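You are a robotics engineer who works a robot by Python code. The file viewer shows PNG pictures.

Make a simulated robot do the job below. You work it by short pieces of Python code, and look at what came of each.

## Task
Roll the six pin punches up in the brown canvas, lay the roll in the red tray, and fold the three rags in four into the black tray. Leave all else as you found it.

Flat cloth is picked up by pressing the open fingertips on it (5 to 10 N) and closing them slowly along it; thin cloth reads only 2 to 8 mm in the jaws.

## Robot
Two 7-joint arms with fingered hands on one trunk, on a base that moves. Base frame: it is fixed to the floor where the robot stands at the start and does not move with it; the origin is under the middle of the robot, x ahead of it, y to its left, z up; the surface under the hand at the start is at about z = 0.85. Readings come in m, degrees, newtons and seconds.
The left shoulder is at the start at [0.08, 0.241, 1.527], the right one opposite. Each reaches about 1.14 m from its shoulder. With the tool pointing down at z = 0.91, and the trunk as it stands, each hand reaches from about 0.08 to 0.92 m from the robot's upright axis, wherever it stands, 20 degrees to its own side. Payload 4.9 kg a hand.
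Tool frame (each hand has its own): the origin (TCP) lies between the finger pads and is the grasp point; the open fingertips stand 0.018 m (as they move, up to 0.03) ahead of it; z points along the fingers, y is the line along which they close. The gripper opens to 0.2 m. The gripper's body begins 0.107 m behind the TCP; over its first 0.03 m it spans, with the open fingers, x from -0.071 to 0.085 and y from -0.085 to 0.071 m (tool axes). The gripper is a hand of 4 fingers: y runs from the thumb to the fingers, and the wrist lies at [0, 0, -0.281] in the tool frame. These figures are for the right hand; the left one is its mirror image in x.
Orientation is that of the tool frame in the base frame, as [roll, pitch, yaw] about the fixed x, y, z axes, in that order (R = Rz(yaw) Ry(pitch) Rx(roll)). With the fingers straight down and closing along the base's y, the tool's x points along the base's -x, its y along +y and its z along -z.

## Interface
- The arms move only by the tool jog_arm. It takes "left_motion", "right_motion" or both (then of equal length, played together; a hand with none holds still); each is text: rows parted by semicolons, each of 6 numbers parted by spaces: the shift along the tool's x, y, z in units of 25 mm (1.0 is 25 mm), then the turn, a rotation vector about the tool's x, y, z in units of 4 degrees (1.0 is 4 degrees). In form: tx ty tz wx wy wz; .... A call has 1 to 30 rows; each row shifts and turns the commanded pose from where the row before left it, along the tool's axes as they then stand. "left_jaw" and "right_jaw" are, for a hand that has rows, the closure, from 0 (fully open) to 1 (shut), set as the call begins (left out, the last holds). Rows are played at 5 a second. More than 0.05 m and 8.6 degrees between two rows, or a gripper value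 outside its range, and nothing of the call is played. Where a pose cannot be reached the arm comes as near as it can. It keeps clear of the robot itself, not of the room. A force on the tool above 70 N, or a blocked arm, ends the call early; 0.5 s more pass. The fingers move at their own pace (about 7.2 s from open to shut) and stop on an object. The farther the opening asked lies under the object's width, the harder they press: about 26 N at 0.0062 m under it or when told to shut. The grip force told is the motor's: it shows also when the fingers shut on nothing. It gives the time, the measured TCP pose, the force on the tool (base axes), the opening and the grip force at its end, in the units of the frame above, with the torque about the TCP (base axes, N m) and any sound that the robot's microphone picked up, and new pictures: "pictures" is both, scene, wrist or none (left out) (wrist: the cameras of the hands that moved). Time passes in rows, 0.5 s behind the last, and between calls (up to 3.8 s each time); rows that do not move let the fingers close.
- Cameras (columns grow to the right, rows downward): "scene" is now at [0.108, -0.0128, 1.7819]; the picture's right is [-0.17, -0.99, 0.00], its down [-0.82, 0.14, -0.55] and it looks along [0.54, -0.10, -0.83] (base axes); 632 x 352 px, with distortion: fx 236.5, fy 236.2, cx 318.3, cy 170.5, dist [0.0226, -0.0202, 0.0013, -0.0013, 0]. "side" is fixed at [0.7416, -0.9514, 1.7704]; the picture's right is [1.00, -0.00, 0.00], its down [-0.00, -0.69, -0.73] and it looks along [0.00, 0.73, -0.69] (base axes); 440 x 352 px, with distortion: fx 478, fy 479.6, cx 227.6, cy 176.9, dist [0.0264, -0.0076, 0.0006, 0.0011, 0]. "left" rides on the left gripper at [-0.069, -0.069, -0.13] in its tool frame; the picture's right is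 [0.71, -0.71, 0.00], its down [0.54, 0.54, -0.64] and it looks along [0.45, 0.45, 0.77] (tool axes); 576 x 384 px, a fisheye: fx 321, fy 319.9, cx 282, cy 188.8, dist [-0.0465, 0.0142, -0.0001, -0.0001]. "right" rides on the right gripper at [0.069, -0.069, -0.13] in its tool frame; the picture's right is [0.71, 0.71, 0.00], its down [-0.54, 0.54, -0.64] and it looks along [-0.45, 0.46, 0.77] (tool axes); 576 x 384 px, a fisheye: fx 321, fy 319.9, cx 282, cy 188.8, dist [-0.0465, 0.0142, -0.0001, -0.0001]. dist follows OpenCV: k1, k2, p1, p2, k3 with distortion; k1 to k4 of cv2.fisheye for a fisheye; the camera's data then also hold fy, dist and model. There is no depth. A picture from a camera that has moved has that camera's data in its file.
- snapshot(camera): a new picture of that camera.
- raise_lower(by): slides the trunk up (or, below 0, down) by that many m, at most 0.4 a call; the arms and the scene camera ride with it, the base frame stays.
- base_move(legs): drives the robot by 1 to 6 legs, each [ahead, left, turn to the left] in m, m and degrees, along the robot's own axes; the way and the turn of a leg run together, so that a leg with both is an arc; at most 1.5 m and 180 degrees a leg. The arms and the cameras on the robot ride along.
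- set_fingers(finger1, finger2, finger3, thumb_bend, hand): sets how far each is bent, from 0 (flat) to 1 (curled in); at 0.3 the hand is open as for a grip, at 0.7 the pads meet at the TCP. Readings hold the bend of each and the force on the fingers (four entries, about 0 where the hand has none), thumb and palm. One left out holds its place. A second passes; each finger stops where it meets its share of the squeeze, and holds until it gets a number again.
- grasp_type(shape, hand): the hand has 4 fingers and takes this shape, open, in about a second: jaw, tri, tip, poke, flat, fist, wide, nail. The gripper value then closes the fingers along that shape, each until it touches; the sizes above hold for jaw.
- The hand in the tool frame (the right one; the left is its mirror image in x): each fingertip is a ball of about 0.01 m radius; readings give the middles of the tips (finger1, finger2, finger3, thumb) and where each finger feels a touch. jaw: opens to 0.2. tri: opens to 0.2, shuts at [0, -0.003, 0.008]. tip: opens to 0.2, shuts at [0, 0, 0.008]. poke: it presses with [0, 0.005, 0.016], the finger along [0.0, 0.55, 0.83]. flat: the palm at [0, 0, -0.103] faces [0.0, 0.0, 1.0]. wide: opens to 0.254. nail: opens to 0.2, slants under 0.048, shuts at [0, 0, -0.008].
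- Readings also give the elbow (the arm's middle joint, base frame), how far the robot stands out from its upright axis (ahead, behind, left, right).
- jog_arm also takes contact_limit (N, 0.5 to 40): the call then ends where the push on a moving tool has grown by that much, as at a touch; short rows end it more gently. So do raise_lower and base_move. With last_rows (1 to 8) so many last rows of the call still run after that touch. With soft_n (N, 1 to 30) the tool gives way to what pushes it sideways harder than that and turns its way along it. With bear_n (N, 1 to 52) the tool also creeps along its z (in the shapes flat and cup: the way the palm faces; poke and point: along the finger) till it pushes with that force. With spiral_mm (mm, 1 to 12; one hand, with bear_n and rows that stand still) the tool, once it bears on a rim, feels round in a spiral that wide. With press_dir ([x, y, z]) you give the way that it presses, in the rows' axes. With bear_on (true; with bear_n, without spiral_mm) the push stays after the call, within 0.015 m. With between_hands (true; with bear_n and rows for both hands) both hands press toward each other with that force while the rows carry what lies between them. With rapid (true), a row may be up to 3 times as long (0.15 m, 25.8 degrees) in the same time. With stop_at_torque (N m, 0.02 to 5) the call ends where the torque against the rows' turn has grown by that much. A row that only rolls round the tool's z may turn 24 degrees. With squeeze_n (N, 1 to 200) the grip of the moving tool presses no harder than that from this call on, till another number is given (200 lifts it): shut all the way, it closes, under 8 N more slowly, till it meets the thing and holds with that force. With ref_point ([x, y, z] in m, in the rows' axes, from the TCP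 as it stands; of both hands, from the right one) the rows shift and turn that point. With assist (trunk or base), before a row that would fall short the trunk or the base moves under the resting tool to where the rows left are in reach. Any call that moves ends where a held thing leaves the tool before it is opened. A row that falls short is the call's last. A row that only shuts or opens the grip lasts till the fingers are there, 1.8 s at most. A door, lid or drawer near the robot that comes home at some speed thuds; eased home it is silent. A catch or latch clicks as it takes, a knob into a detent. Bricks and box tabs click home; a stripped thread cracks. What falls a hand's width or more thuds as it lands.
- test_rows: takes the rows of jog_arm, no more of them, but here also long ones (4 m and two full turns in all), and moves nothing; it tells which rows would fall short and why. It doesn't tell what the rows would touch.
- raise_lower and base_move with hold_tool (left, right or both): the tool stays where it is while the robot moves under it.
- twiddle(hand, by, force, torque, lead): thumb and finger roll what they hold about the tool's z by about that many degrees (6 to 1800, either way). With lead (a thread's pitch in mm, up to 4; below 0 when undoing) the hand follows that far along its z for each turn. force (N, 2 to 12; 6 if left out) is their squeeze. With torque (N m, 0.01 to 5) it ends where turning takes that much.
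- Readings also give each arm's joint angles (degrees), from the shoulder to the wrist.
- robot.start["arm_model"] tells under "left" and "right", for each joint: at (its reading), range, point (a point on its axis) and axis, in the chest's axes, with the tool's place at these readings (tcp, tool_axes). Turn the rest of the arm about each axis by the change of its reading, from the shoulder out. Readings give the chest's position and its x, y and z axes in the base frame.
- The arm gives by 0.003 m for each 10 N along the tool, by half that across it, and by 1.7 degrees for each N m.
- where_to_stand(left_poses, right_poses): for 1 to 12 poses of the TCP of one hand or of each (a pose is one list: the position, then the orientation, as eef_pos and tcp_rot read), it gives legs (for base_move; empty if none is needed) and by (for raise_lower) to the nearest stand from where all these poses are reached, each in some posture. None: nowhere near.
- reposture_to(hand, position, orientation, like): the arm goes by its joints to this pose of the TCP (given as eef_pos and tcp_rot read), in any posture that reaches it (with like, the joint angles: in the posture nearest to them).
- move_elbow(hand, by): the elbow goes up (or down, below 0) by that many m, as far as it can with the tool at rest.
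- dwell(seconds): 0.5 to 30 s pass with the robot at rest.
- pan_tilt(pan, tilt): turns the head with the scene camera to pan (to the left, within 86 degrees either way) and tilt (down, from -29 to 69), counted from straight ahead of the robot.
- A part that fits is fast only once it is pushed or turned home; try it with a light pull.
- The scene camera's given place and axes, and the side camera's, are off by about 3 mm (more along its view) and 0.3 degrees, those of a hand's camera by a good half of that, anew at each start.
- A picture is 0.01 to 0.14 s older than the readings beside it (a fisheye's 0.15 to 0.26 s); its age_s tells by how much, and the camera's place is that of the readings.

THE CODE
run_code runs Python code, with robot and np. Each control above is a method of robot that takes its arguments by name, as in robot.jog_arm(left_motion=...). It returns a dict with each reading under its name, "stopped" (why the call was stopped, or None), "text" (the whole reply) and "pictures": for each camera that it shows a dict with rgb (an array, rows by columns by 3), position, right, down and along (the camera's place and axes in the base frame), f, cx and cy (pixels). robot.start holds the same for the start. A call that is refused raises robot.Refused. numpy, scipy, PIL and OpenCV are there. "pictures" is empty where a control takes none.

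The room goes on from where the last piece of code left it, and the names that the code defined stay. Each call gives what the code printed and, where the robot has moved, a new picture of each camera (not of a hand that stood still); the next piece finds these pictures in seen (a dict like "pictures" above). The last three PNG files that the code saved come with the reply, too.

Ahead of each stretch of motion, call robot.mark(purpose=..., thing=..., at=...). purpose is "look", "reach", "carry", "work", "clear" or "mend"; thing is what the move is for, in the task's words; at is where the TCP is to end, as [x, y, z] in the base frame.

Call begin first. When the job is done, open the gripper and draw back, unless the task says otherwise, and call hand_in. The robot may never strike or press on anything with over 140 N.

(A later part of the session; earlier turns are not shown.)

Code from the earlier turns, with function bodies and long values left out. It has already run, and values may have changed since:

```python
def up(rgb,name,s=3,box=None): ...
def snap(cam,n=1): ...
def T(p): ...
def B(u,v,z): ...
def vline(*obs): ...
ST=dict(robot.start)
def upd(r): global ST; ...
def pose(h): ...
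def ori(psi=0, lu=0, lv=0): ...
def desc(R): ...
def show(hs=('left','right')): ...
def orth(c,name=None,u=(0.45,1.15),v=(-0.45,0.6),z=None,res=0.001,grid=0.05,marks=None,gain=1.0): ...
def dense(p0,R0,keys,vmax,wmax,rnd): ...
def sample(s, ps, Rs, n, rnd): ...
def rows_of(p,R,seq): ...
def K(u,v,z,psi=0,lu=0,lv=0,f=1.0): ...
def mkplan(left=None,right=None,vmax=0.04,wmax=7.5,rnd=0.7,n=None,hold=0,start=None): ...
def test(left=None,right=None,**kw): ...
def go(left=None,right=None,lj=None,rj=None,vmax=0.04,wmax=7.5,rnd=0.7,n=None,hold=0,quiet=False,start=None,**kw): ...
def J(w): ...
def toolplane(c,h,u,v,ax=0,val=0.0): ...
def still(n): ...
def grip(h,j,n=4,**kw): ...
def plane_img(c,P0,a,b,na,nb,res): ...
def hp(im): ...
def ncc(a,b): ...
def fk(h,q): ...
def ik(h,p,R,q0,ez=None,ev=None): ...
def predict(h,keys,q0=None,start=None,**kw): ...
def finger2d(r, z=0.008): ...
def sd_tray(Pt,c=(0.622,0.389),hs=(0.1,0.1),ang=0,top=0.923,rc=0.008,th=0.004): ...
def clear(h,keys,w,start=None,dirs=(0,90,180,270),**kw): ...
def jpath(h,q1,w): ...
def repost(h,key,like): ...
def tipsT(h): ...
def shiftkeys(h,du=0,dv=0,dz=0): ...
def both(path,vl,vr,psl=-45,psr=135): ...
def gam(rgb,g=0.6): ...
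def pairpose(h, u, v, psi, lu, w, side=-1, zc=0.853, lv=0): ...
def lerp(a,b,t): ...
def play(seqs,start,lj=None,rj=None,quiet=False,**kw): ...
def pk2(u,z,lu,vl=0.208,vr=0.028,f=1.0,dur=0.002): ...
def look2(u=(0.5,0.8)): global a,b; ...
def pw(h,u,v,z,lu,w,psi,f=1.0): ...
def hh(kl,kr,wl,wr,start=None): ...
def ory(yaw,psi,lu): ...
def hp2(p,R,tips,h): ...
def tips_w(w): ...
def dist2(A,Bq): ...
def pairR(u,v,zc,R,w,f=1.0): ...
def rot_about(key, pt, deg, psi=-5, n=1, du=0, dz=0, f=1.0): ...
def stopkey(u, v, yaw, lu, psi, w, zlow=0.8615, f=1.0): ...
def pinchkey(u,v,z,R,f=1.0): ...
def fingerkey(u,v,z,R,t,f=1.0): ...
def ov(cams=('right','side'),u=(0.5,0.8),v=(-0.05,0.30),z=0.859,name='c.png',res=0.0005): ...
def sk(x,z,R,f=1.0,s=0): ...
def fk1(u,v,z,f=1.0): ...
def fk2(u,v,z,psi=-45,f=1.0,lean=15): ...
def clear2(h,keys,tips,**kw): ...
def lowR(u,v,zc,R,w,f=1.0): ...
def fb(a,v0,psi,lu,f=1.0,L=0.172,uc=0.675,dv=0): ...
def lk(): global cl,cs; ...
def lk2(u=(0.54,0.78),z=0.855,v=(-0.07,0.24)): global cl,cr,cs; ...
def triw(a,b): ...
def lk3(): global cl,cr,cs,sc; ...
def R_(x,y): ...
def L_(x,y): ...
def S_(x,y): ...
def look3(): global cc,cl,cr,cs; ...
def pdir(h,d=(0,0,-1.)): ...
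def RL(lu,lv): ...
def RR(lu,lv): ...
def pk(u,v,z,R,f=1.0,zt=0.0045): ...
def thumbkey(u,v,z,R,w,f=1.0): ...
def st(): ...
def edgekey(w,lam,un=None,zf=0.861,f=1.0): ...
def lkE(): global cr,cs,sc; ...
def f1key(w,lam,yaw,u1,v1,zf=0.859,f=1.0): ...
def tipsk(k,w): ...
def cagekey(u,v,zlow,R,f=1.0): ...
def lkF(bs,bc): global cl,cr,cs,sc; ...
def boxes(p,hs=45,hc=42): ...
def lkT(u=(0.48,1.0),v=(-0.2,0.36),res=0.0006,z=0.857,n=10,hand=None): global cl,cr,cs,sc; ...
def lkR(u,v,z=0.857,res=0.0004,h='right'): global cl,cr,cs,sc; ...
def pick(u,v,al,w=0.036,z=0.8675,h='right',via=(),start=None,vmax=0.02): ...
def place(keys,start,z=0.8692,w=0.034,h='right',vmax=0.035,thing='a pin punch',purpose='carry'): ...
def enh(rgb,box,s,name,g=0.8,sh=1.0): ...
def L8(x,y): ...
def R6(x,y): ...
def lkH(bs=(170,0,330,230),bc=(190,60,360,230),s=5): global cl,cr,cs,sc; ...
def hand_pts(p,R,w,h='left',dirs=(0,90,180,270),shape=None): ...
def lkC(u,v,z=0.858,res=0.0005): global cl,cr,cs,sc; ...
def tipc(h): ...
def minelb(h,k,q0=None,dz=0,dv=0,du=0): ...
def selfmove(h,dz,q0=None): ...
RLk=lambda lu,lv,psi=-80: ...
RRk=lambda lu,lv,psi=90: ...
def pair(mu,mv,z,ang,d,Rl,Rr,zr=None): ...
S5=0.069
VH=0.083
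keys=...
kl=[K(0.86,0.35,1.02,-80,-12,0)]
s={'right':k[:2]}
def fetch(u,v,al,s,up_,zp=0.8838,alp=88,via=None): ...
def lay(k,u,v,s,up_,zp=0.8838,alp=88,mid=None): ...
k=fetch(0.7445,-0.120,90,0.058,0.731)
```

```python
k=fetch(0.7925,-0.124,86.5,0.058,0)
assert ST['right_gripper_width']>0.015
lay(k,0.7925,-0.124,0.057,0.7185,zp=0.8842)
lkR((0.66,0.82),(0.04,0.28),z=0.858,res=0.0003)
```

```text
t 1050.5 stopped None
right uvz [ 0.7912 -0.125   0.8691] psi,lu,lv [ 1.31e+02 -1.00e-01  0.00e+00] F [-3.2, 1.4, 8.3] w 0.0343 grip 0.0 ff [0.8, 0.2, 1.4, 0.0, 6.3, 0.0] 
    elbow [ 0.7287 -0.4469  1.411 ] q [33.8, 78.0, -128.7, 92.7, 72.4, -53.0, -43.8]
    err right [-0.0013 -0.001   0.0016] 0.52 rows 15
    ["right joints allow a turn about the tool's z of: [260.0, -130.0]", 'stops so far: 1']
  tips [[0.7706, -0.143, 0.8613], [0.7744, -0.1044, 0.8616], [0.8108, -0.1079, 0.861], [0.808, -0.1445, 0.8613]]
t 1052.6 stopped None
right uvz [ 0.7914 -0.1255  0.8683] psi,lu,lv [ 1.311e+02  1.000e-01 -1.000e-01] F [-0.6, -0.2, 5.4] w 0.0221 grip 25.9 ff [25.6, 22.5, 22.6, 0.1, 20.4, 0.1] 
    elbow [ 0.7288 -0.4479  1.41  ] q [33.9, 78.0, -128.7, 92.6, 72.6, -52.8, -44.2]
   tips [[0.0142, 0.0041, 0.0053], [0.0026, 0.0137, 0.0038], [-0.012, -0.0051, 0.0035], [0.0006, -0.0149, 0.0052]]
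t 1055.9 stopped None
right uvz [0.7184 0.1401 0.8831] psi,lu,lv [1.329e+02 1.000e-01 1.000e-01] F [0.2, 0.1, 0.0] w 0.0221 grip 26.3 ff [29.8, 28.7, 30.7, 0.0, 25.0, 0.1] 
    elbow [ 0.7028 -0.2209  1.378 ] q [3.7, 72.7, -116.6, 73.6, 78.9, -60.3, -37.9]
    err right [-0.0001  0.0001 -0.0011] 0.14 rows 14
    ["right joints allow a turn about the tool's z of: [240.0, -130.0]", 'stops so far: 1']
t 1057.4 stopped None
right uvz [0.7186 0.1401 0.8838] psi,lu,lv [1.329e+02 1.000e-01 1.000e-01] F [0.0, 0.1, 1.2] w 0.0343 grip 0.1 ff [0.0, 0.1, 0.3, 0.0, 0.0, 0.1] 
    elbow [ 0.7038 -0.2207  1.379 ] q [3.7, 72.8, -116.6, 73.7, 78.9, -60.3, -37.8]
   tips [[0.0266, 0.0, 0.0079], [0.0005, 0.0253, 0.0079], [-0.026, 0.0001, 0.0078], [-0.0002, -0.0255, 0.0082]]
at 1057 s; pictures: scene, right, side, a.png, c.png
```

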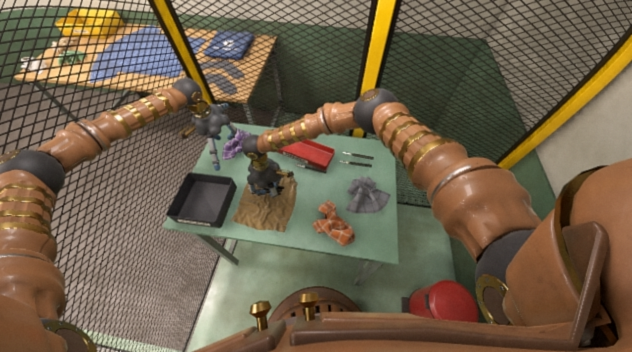

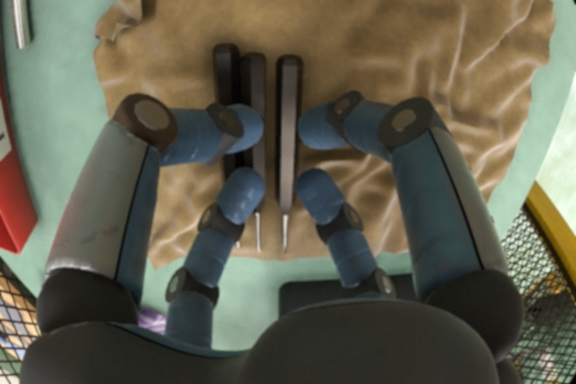

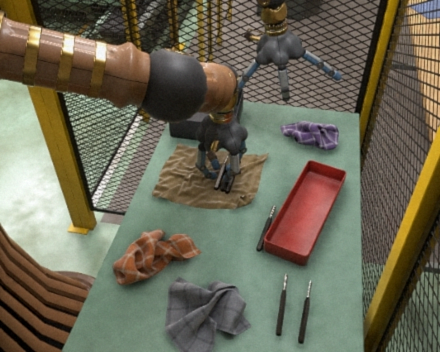

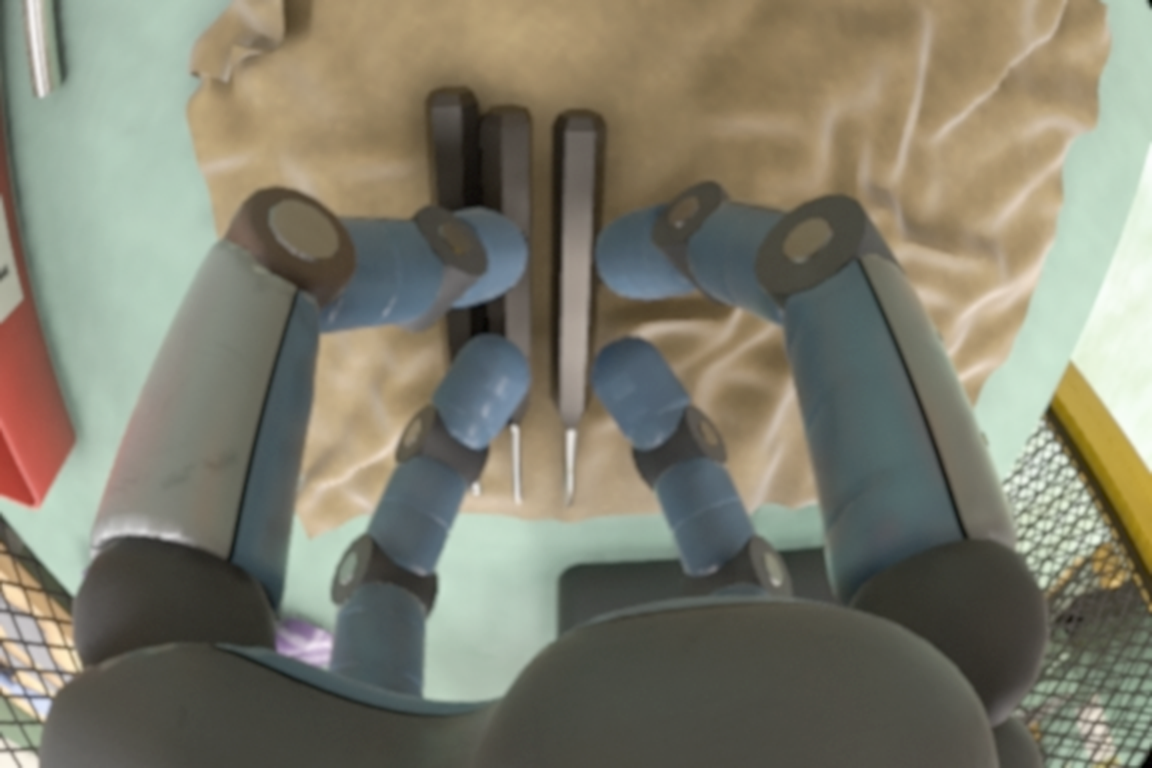

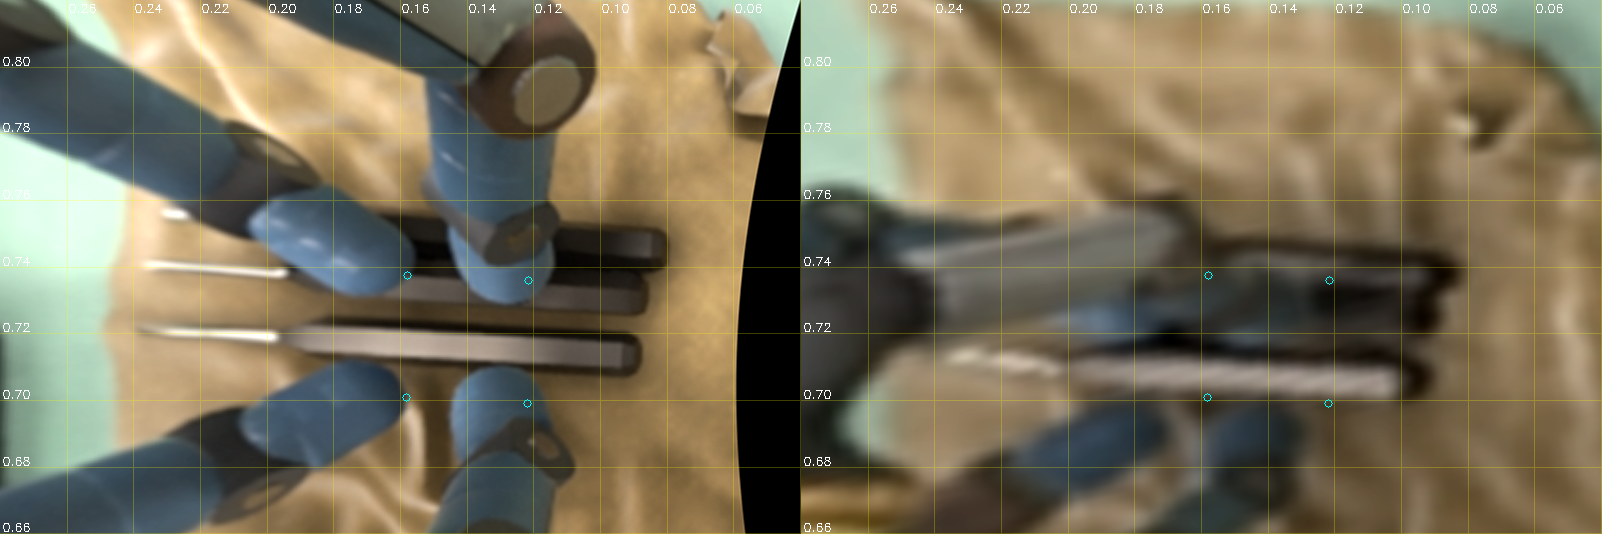

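```python
robot.mark(purpose='mend',thing='the pin punches',at=[float(x) for x in B(0.730,0.120,0.873)])
kk=[K(0.7205,0.139,0.893,133),K(0.730,0.138,0.893,132.5)]
go(right=kk,rj=J(0.08),vmax=0.01,hold=6,quiet=True)
k=K(0.730,0.138,0.8722,132.5)
go(right=[k],vmax=0.008,hold=1)
print(np.round(tipsT('right'),4))
lkR((0.66,0.82),(0.04,0.28),z=0.858,res=0.0003)
```

```text
t 1060.8 stopped None
right uvz [0.7306 0.1383 0.8718] psi,lu,lv [1.324e+02 1.000e-01 1.000e-01] F [0.8, 0.8, -1.1] w 0.0805 grip 0.0 ff [0.0, 0.0, 0.0, 0.1, 0.0, 0.0] 
    elbow [ 0.7003 -0.2183  1.372 ] q [3.3, 71.8, -116.7, 70.6, 79.6, -59.5, -39.8]
    err right [ 0.0006  0.0003 -0.0004] 0.22 rows 6
    ["right joints allow a turn about the tool's z of: [220.0, -130.0]", 'stops so far: 1']
[[0.6943 0.1051 0.8643]
 [0.6978 0.1741 0.8655]
 [0.7681 0.172  0.8634]
 [0.7643 0.1018 0.8641]]
at 1061 s; pictures: scene, right, side, a.png, c.png
```

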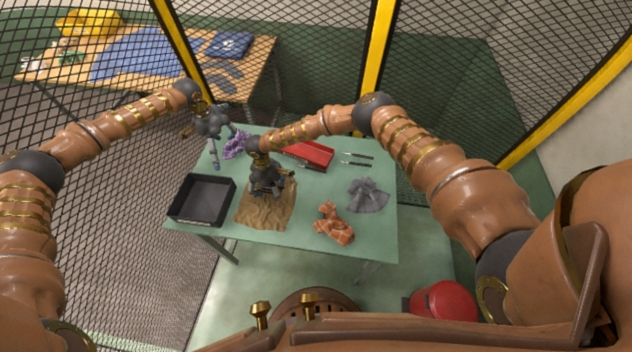

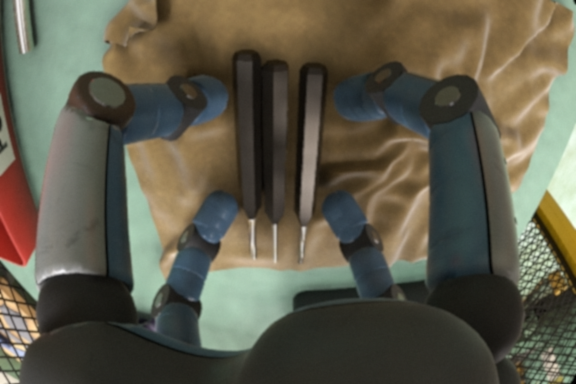

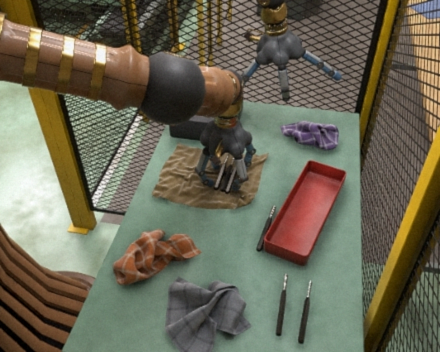

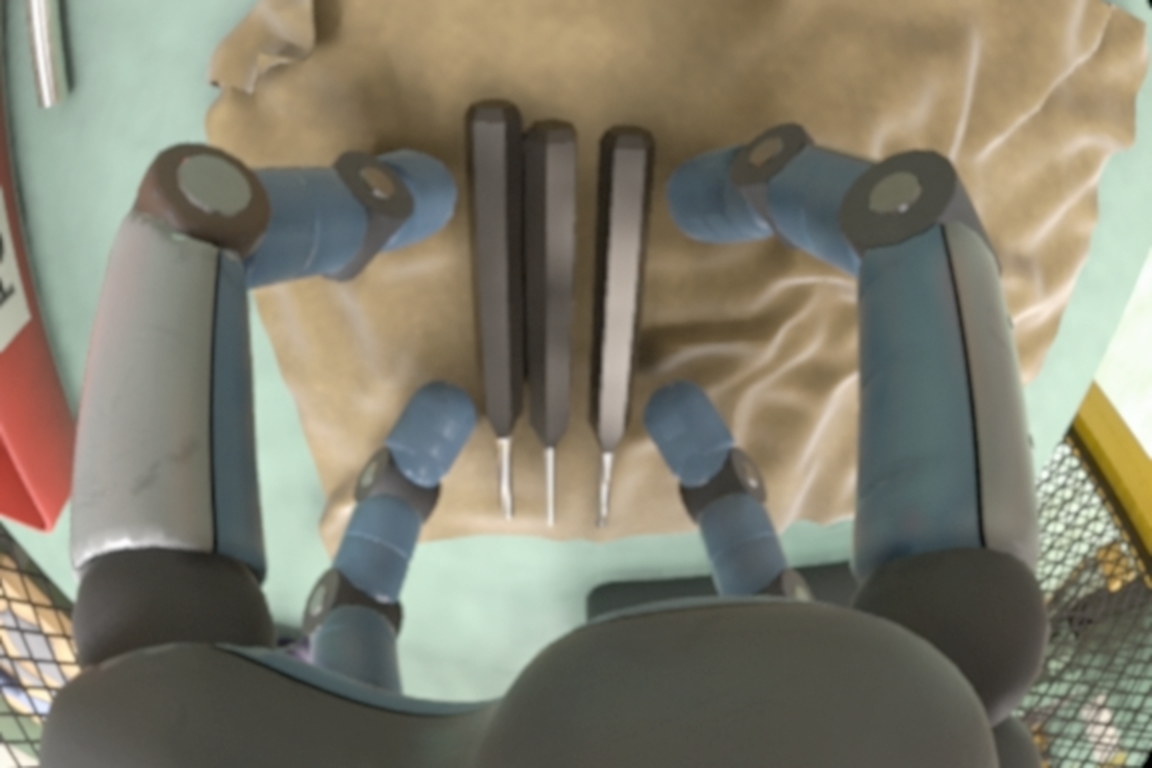

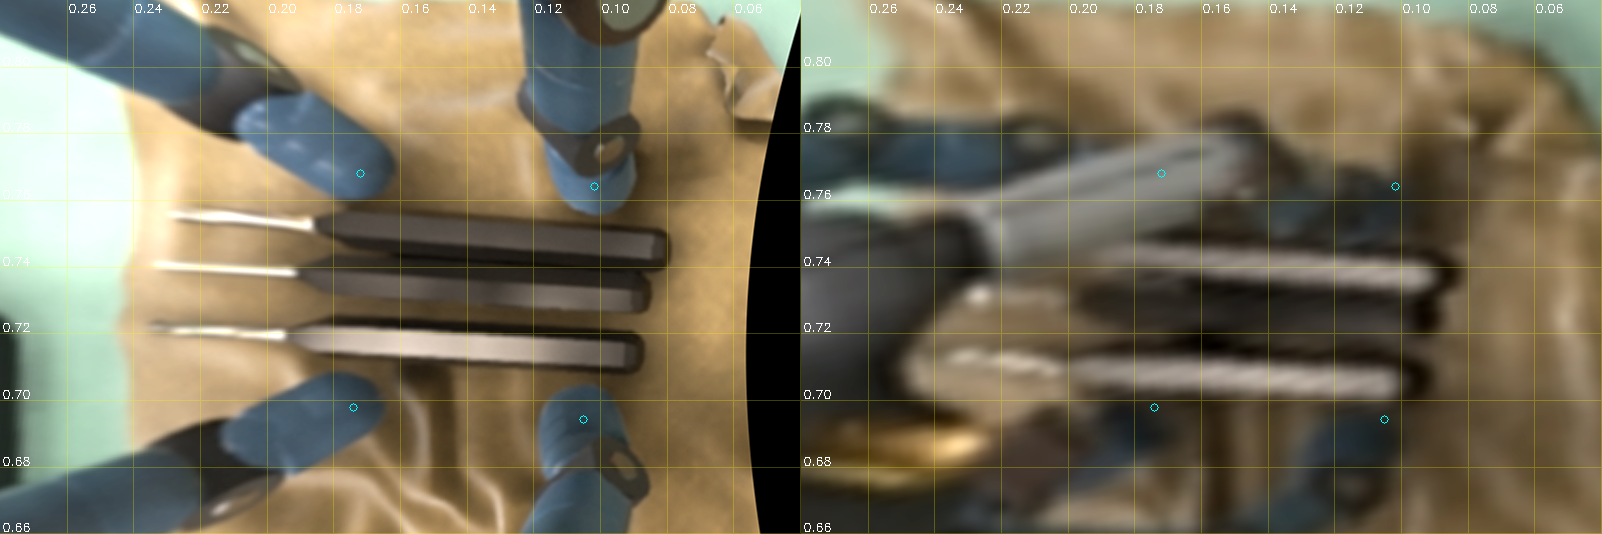

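```python
grip('right',1.0,6,squeeze_n=14)
cr=snap('right',3);up(gam(cr['rgb'],0.7),'a.png',2)
```

```text
t 1063.4 stopped None
right uvz [0.7307 0.1382 0.8731] psi,lu,lv [1.324e+02 0.000e+00 1.000e-01] F [1.0, 0.2, 1.7] w 0.0581 grip 5.2 ff [2.8, 2.2, 2.5, 0.1, 3.0, 0.0] 
    elbow [ 0.7003 -0.2183  1.372 ] q [3.3, 71.9, -116.7, 70.7, 79.6, -59.6, -39.7]
   tips [[0.0355, 0.0004, 0.0065], [0.0011, 0.0369, 0.0073], [-0.0358, -0.0007, 0.007], [-0.0002, -0.0358, 0.0064]]
at 1063 s; pictures: scene, right, side, a.png
```

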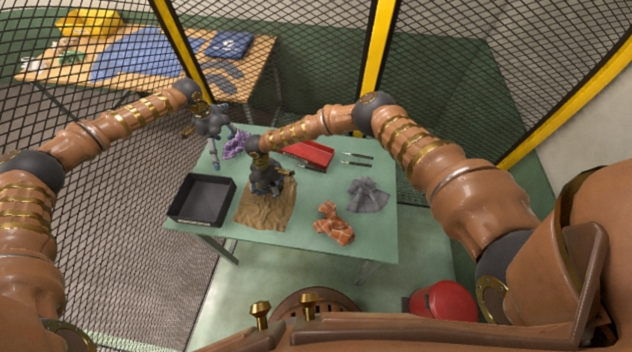

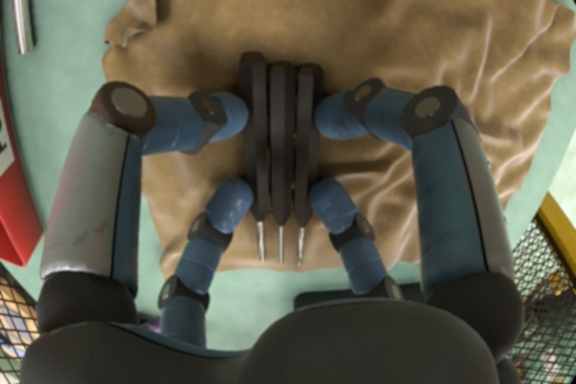

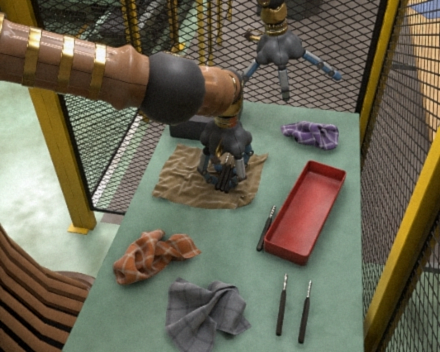

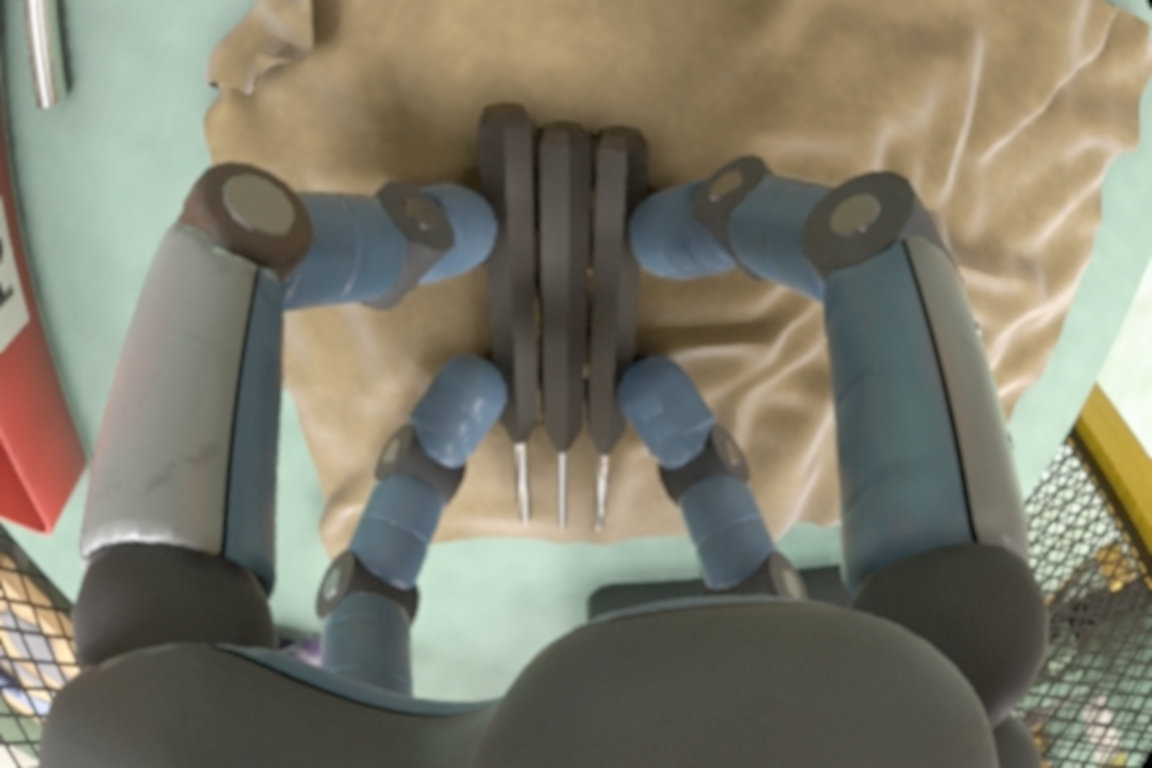

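```python
k1=K(0.730,0.137,0.8748,132.5);k2=K(0.729,0.119,0.8748,132.5)
go(right=[k1,k2],start={'right':k[:2]},vmax=0.005,hold=1)
lkR((0.66,0.82),(0.02,0.28),z=0.858,res=0.0003)
```

```text
t 1065.4 stopped None
right uvz [0.7287 0.1186 0.878 ] psi,lu,lv [ 1.324e+02 -1.000e-01 -1.000e-01] F [-0.2, 2.8, 7.3] w 0.0512 grip 10.7 ff [3.0, 0.0, 0.0, 0.0, 5.4, 0.1] 
    elbow [ 0.7082 -0.2392  1.377 ] q [6.3, 72.5, -117.4, 74.9, 77.9, -59.6, -38.1]
    err right [-0.0003 -0.0004  0.0032] 0.14 rows 7
    ["right joints allow a turn about the tool's z of: [240.0, -130.0]", 'stops so far: 1']
at 1066 s; pictures: scene, right, side, a.png, c.png
```

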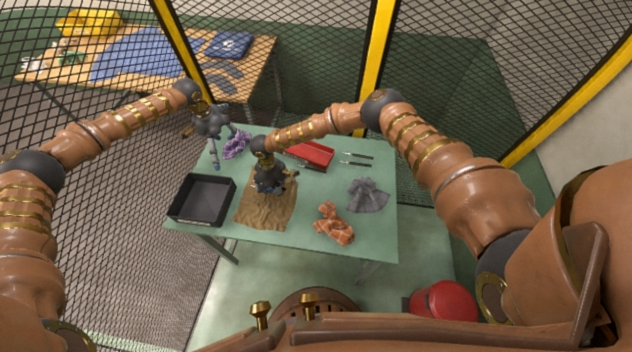

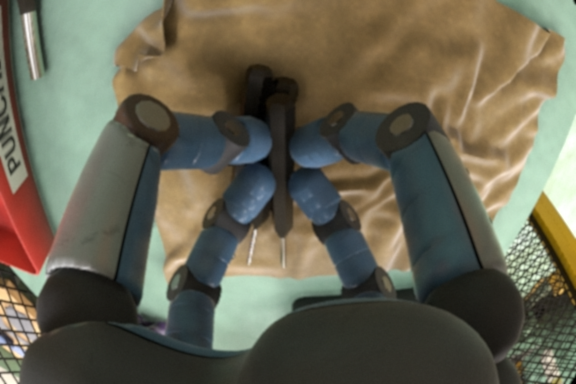

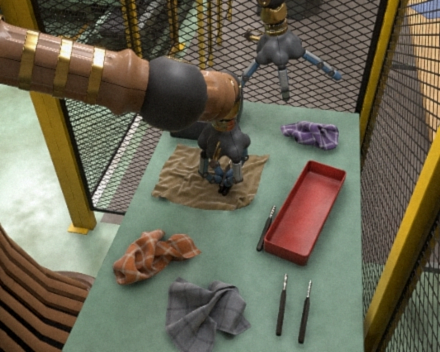

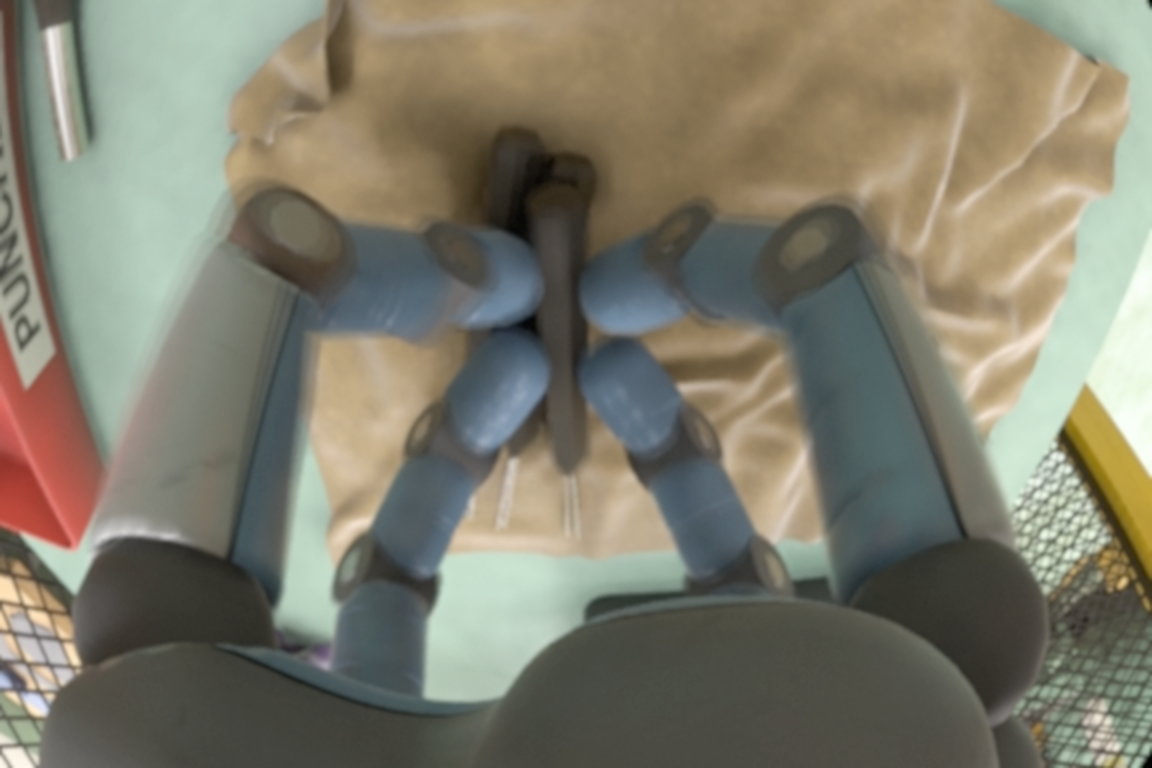

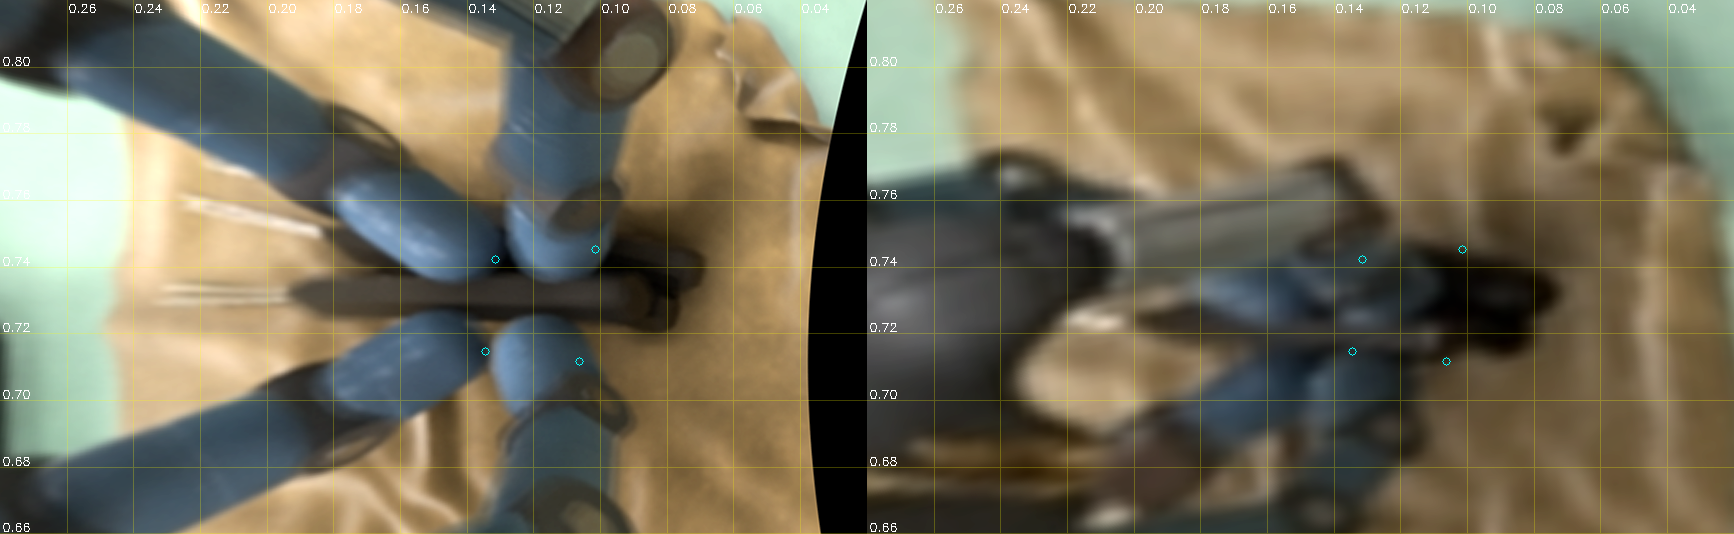

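```python
grip('right',1.0,2,squeeze_n=200)
go(right=[K(0.715,0.112,0.893,132.5)],start={'right':k2[:2]},vmax=0.01,hold=2)
lkR((0.66,0.82),(0.02,0.28),z=0.858,res=0.0003)
```

```text
t 1067.3 stopped None
right uvz [0.7288 0.1192 0.8779] psi,lu,lv [ 1.324e+02 -1.000e-01 -2.000e-01] F [-0.8, -1.7, 9.3] w 0.038 grip 24.5 ff [13.3, 11.1, 11.5, 0.0, 18.5, 0.1] 
    elbow [ 0.7082 -0.2392  1.377 ] q [6.3, 72.5, -117.5, 75.0, 77.8, -59.5, -38.0]
   tips [[0.0158, 0.0041, 0.0011], [0.0025, 0.016, 0.0011], [-0.0161, -0.0017, 0.0013], [0.0, -0.0179, 0.0027]]
t 1069.4 stopped None
right uvz [0.7149 0.112  0.8927] psi,lu,lv [ 1.324e+02 -0.000e+00 -1.000e-01] F [2.0, 0.0, -3.2] w 0.0376 grip 26.1 ff [18.2, 16.8, 18.6, 0.0, 15.9, 0.1] 
    elbow [ 0.7159 -0.248   1.39  ] q [7.7, 74.5, -118.3, 80.1, 77.3, -60.0, -34.5]
    err right [-0.0001  0.     -0.0003] 0.17 rows 7
    ["right joints allow a turn about the tool's z of: [240.0, -130.0]", 'stops so far: 1']
at 1069 s; pictures: scene, right, side, a.png, c.png
```

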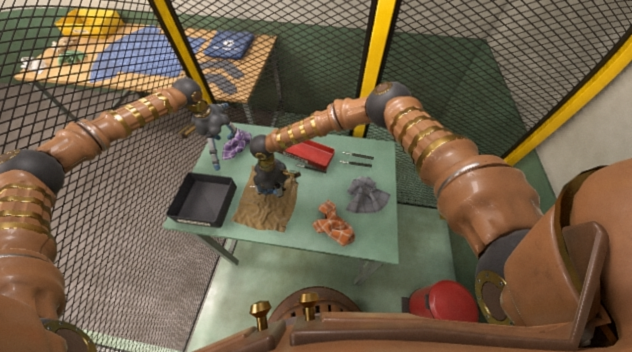

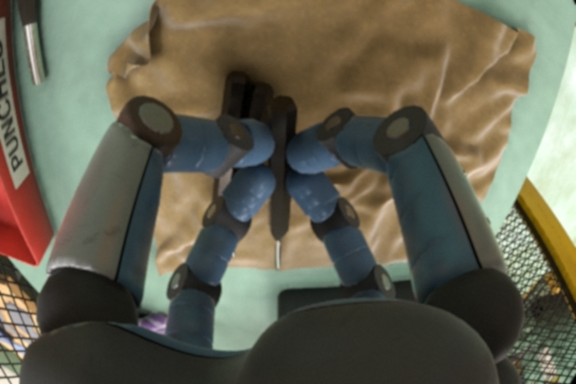

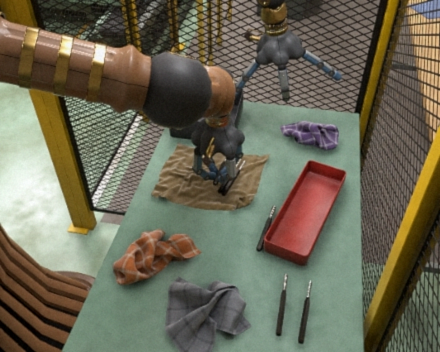

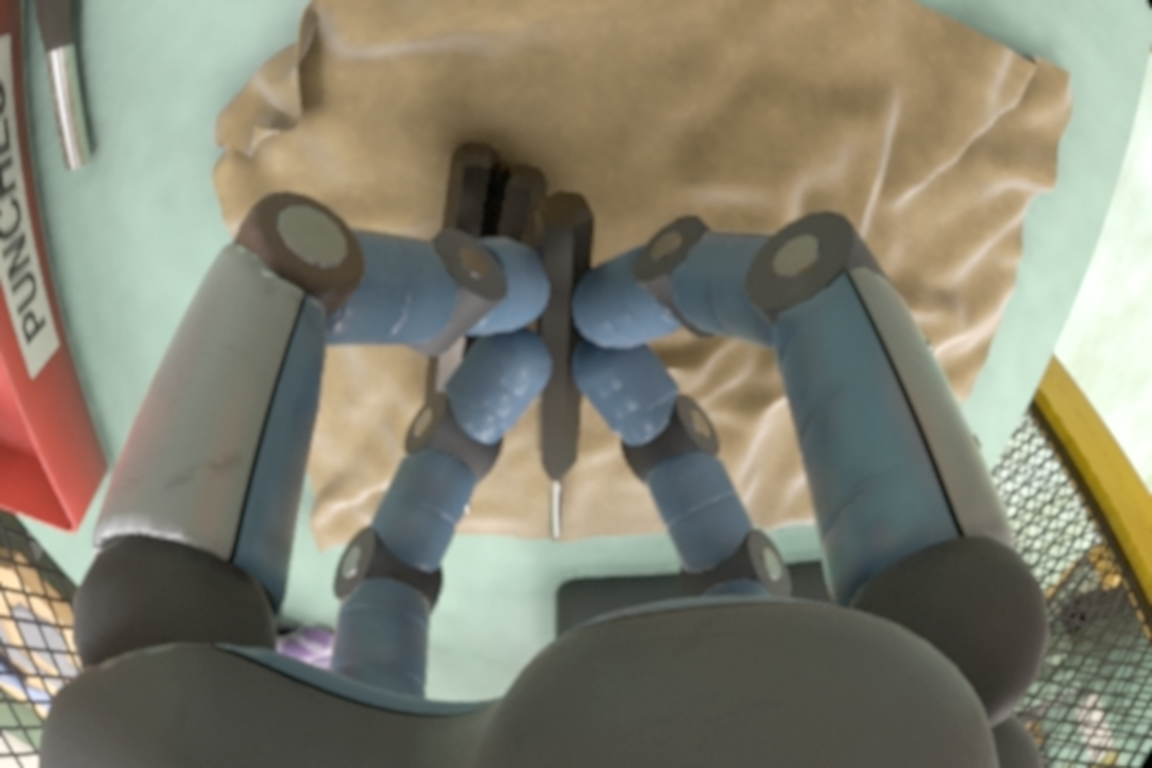

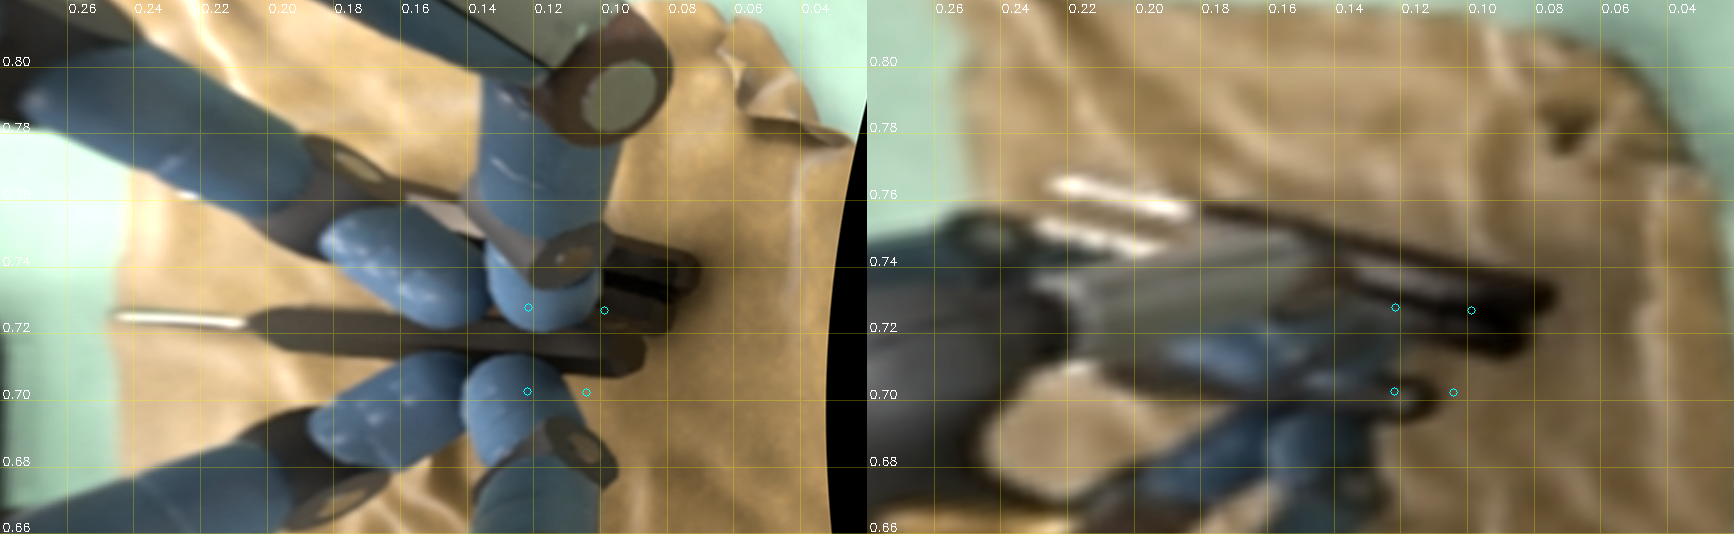

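```python
robot.mark(purpose='mend',thing='a pin punch',at=[float(x) for x in B(0.7125,0.105,0.884)])
kc=K(0.7115,0.105,0.8835,135)
go(right=[kc],vmax=0.008,quiet=True)
grip('right',J(0.034),3)
kk=[K(0.715,0.108,0.897,135),K(0.795,0.148,0.895,135),K(0.80,0.150,0.8725,135,f=0.5)]
go(right=kk,vmax=0.02,hold=1)
lkR((0.66,0.82),(0.02,0.28),z=0.858,res=0.0003)
```

```text
t 1071.8 stopped None
right uvz [0.7114 0.1053 0.8834] psi,lu,lv [1.348e+02 1.000e-01 2.000e-01] F [1.8, 0.5, -2.2] w 0.0366 grip 12.0 ff [7.9, 7.8, 7.8, 0.1, 6.0, 0.0] 
    elbow [ 0.7154 -0.2511  1.385 ] q [7.9, 73.9, -119.0, 80.2, 76.8, -59.7, -36.7]
   tips [[0.017, 0.0, 0.0023], [0.0, 0.0176, 0.0014], [-0.0182, 0.0008, 0.0031], [-0.0007, -0.0197, 0.0037]]
t 1074.5 stopped None
right uvz [0.8001 0.1498 0.8729] psi,lu,lv [135.3  -0.2  -0.2] F [0.2, 0.1, -1.1] w 0.0373 grip 13.8 ff [6.3, 8.3, 8.5, 0.0, 5.0, 0.0] 
    elbow [ 0.6899 -0.1999  1.364 ] q [0.6, 70.6, -113.1, 57.1, 84.4, -60.1, -55.1]
    err right [ 0.0001 -0.0002  0.0004] 0.42 rows 11
    ["right joints allow a turn about the tool's z of: [230.0, -110.0]", 'stops so far: 1']
at 1074 s; pictures: scene, right, side, a.png, c.png
```

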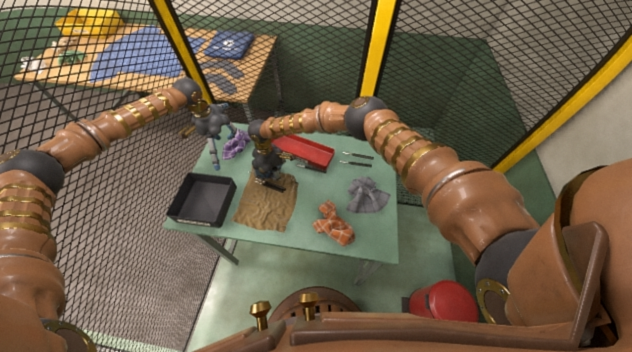

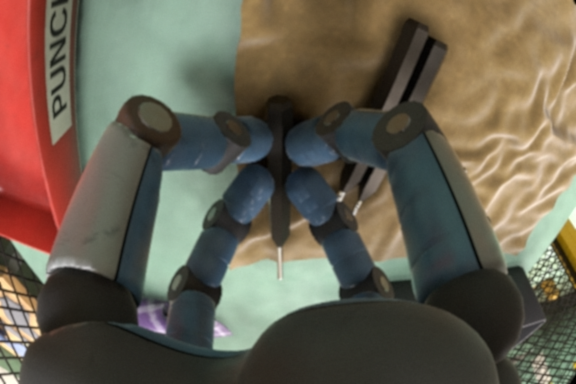

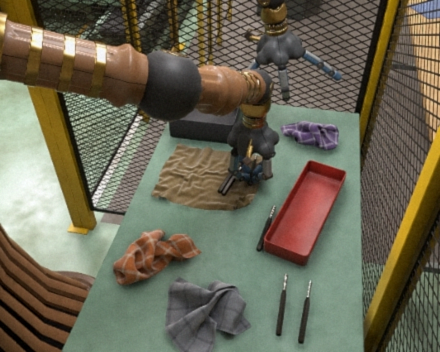

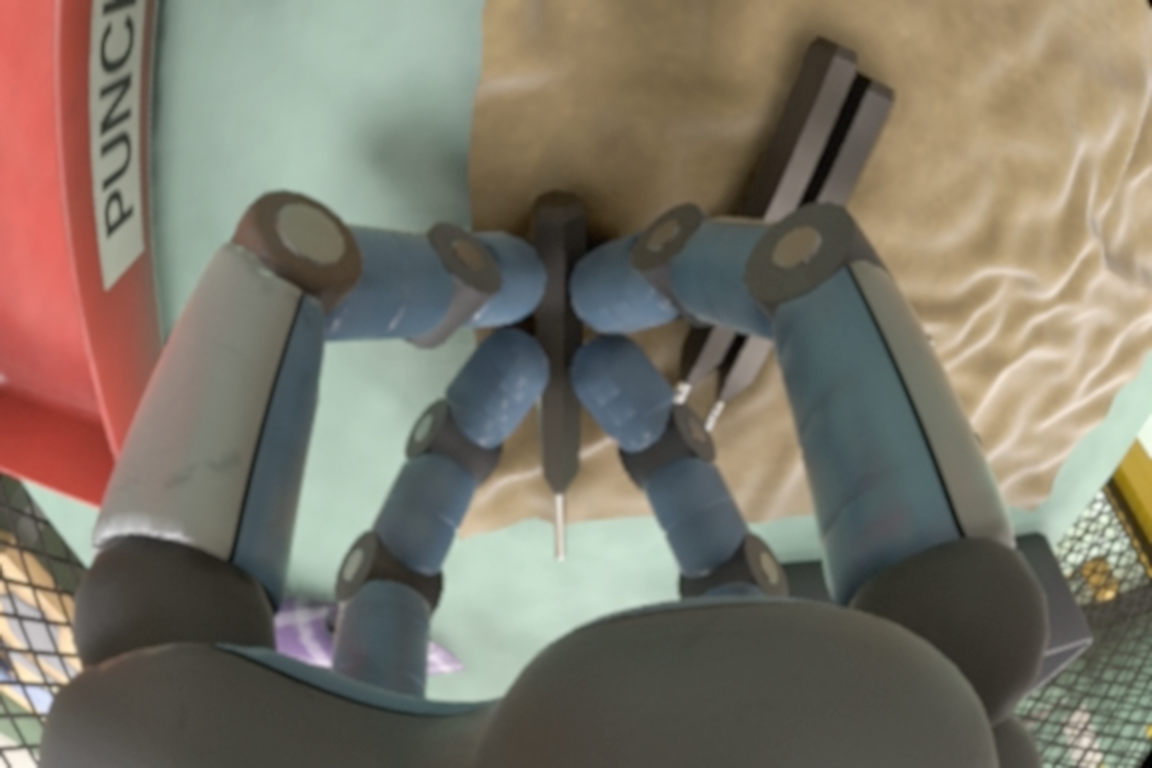

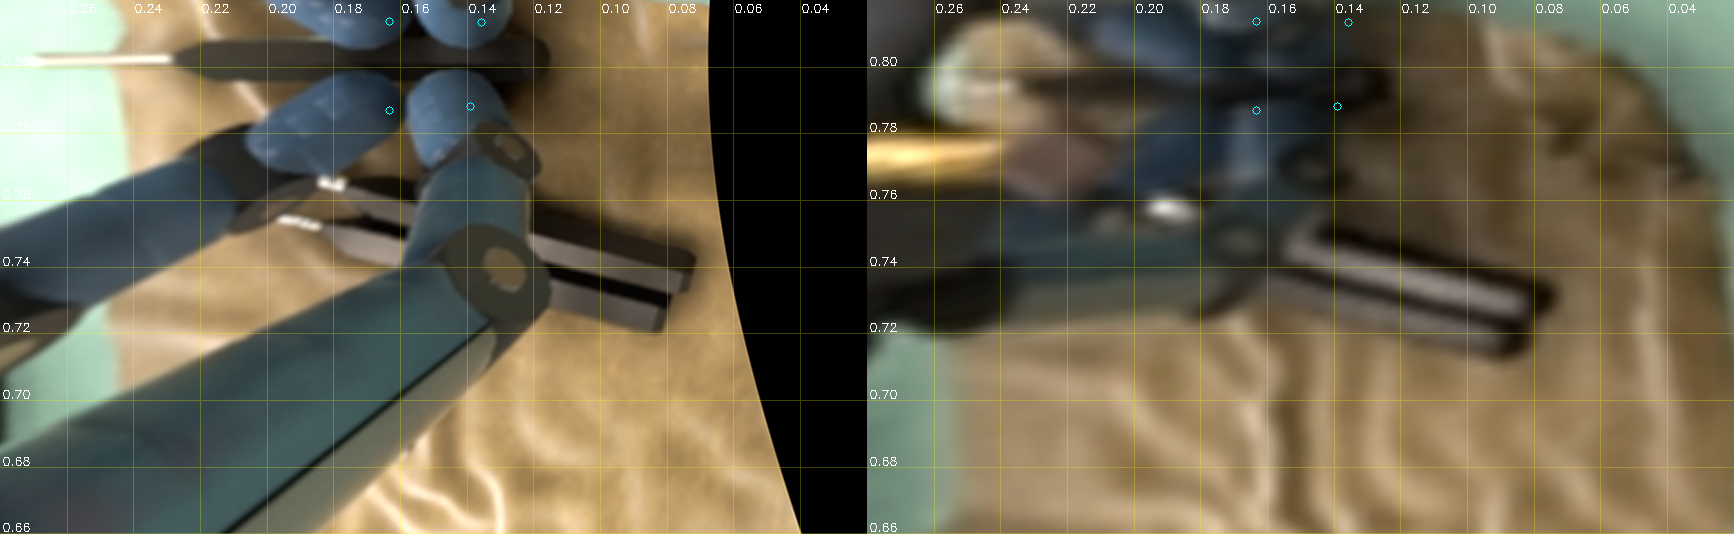

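```python
kk=[K(0.794,0.150,0.8695,135),K(0.772,0.150,0.8695,135)]
go(right=kk,vmax=0.005,hold=1)
lkR((0.66,0.82),(0.02,0.28),z=0.858,res=0.0003)
```

```text
t 1076.8 stopped None
right uvz [0.7719 0.1507 0.8699] psi,lu,lv [ 1.348e+02 -1.000e-01 -1.000e-01] F [1.3, 1.2, -1.9] w 0.0337 grip 7.7 ff [5.4, 4.3, 4.9, 0.0, 4.4, 0.0] 
    elbow [ 0.6924 -0.2025  1.367 ] q [0.9, 71.1, -115.0, 61.7, 83.1, -59.3, -49.7]
    err right [-0.0001  0.0007  0.0004] 0.28 rows 9
    ["right joints allow a turn about the tool's z of: [230.0, -120.0]", 'stops so far: 1']
at 1077 s; pictures: scene, right, side, a.png, c.png
```

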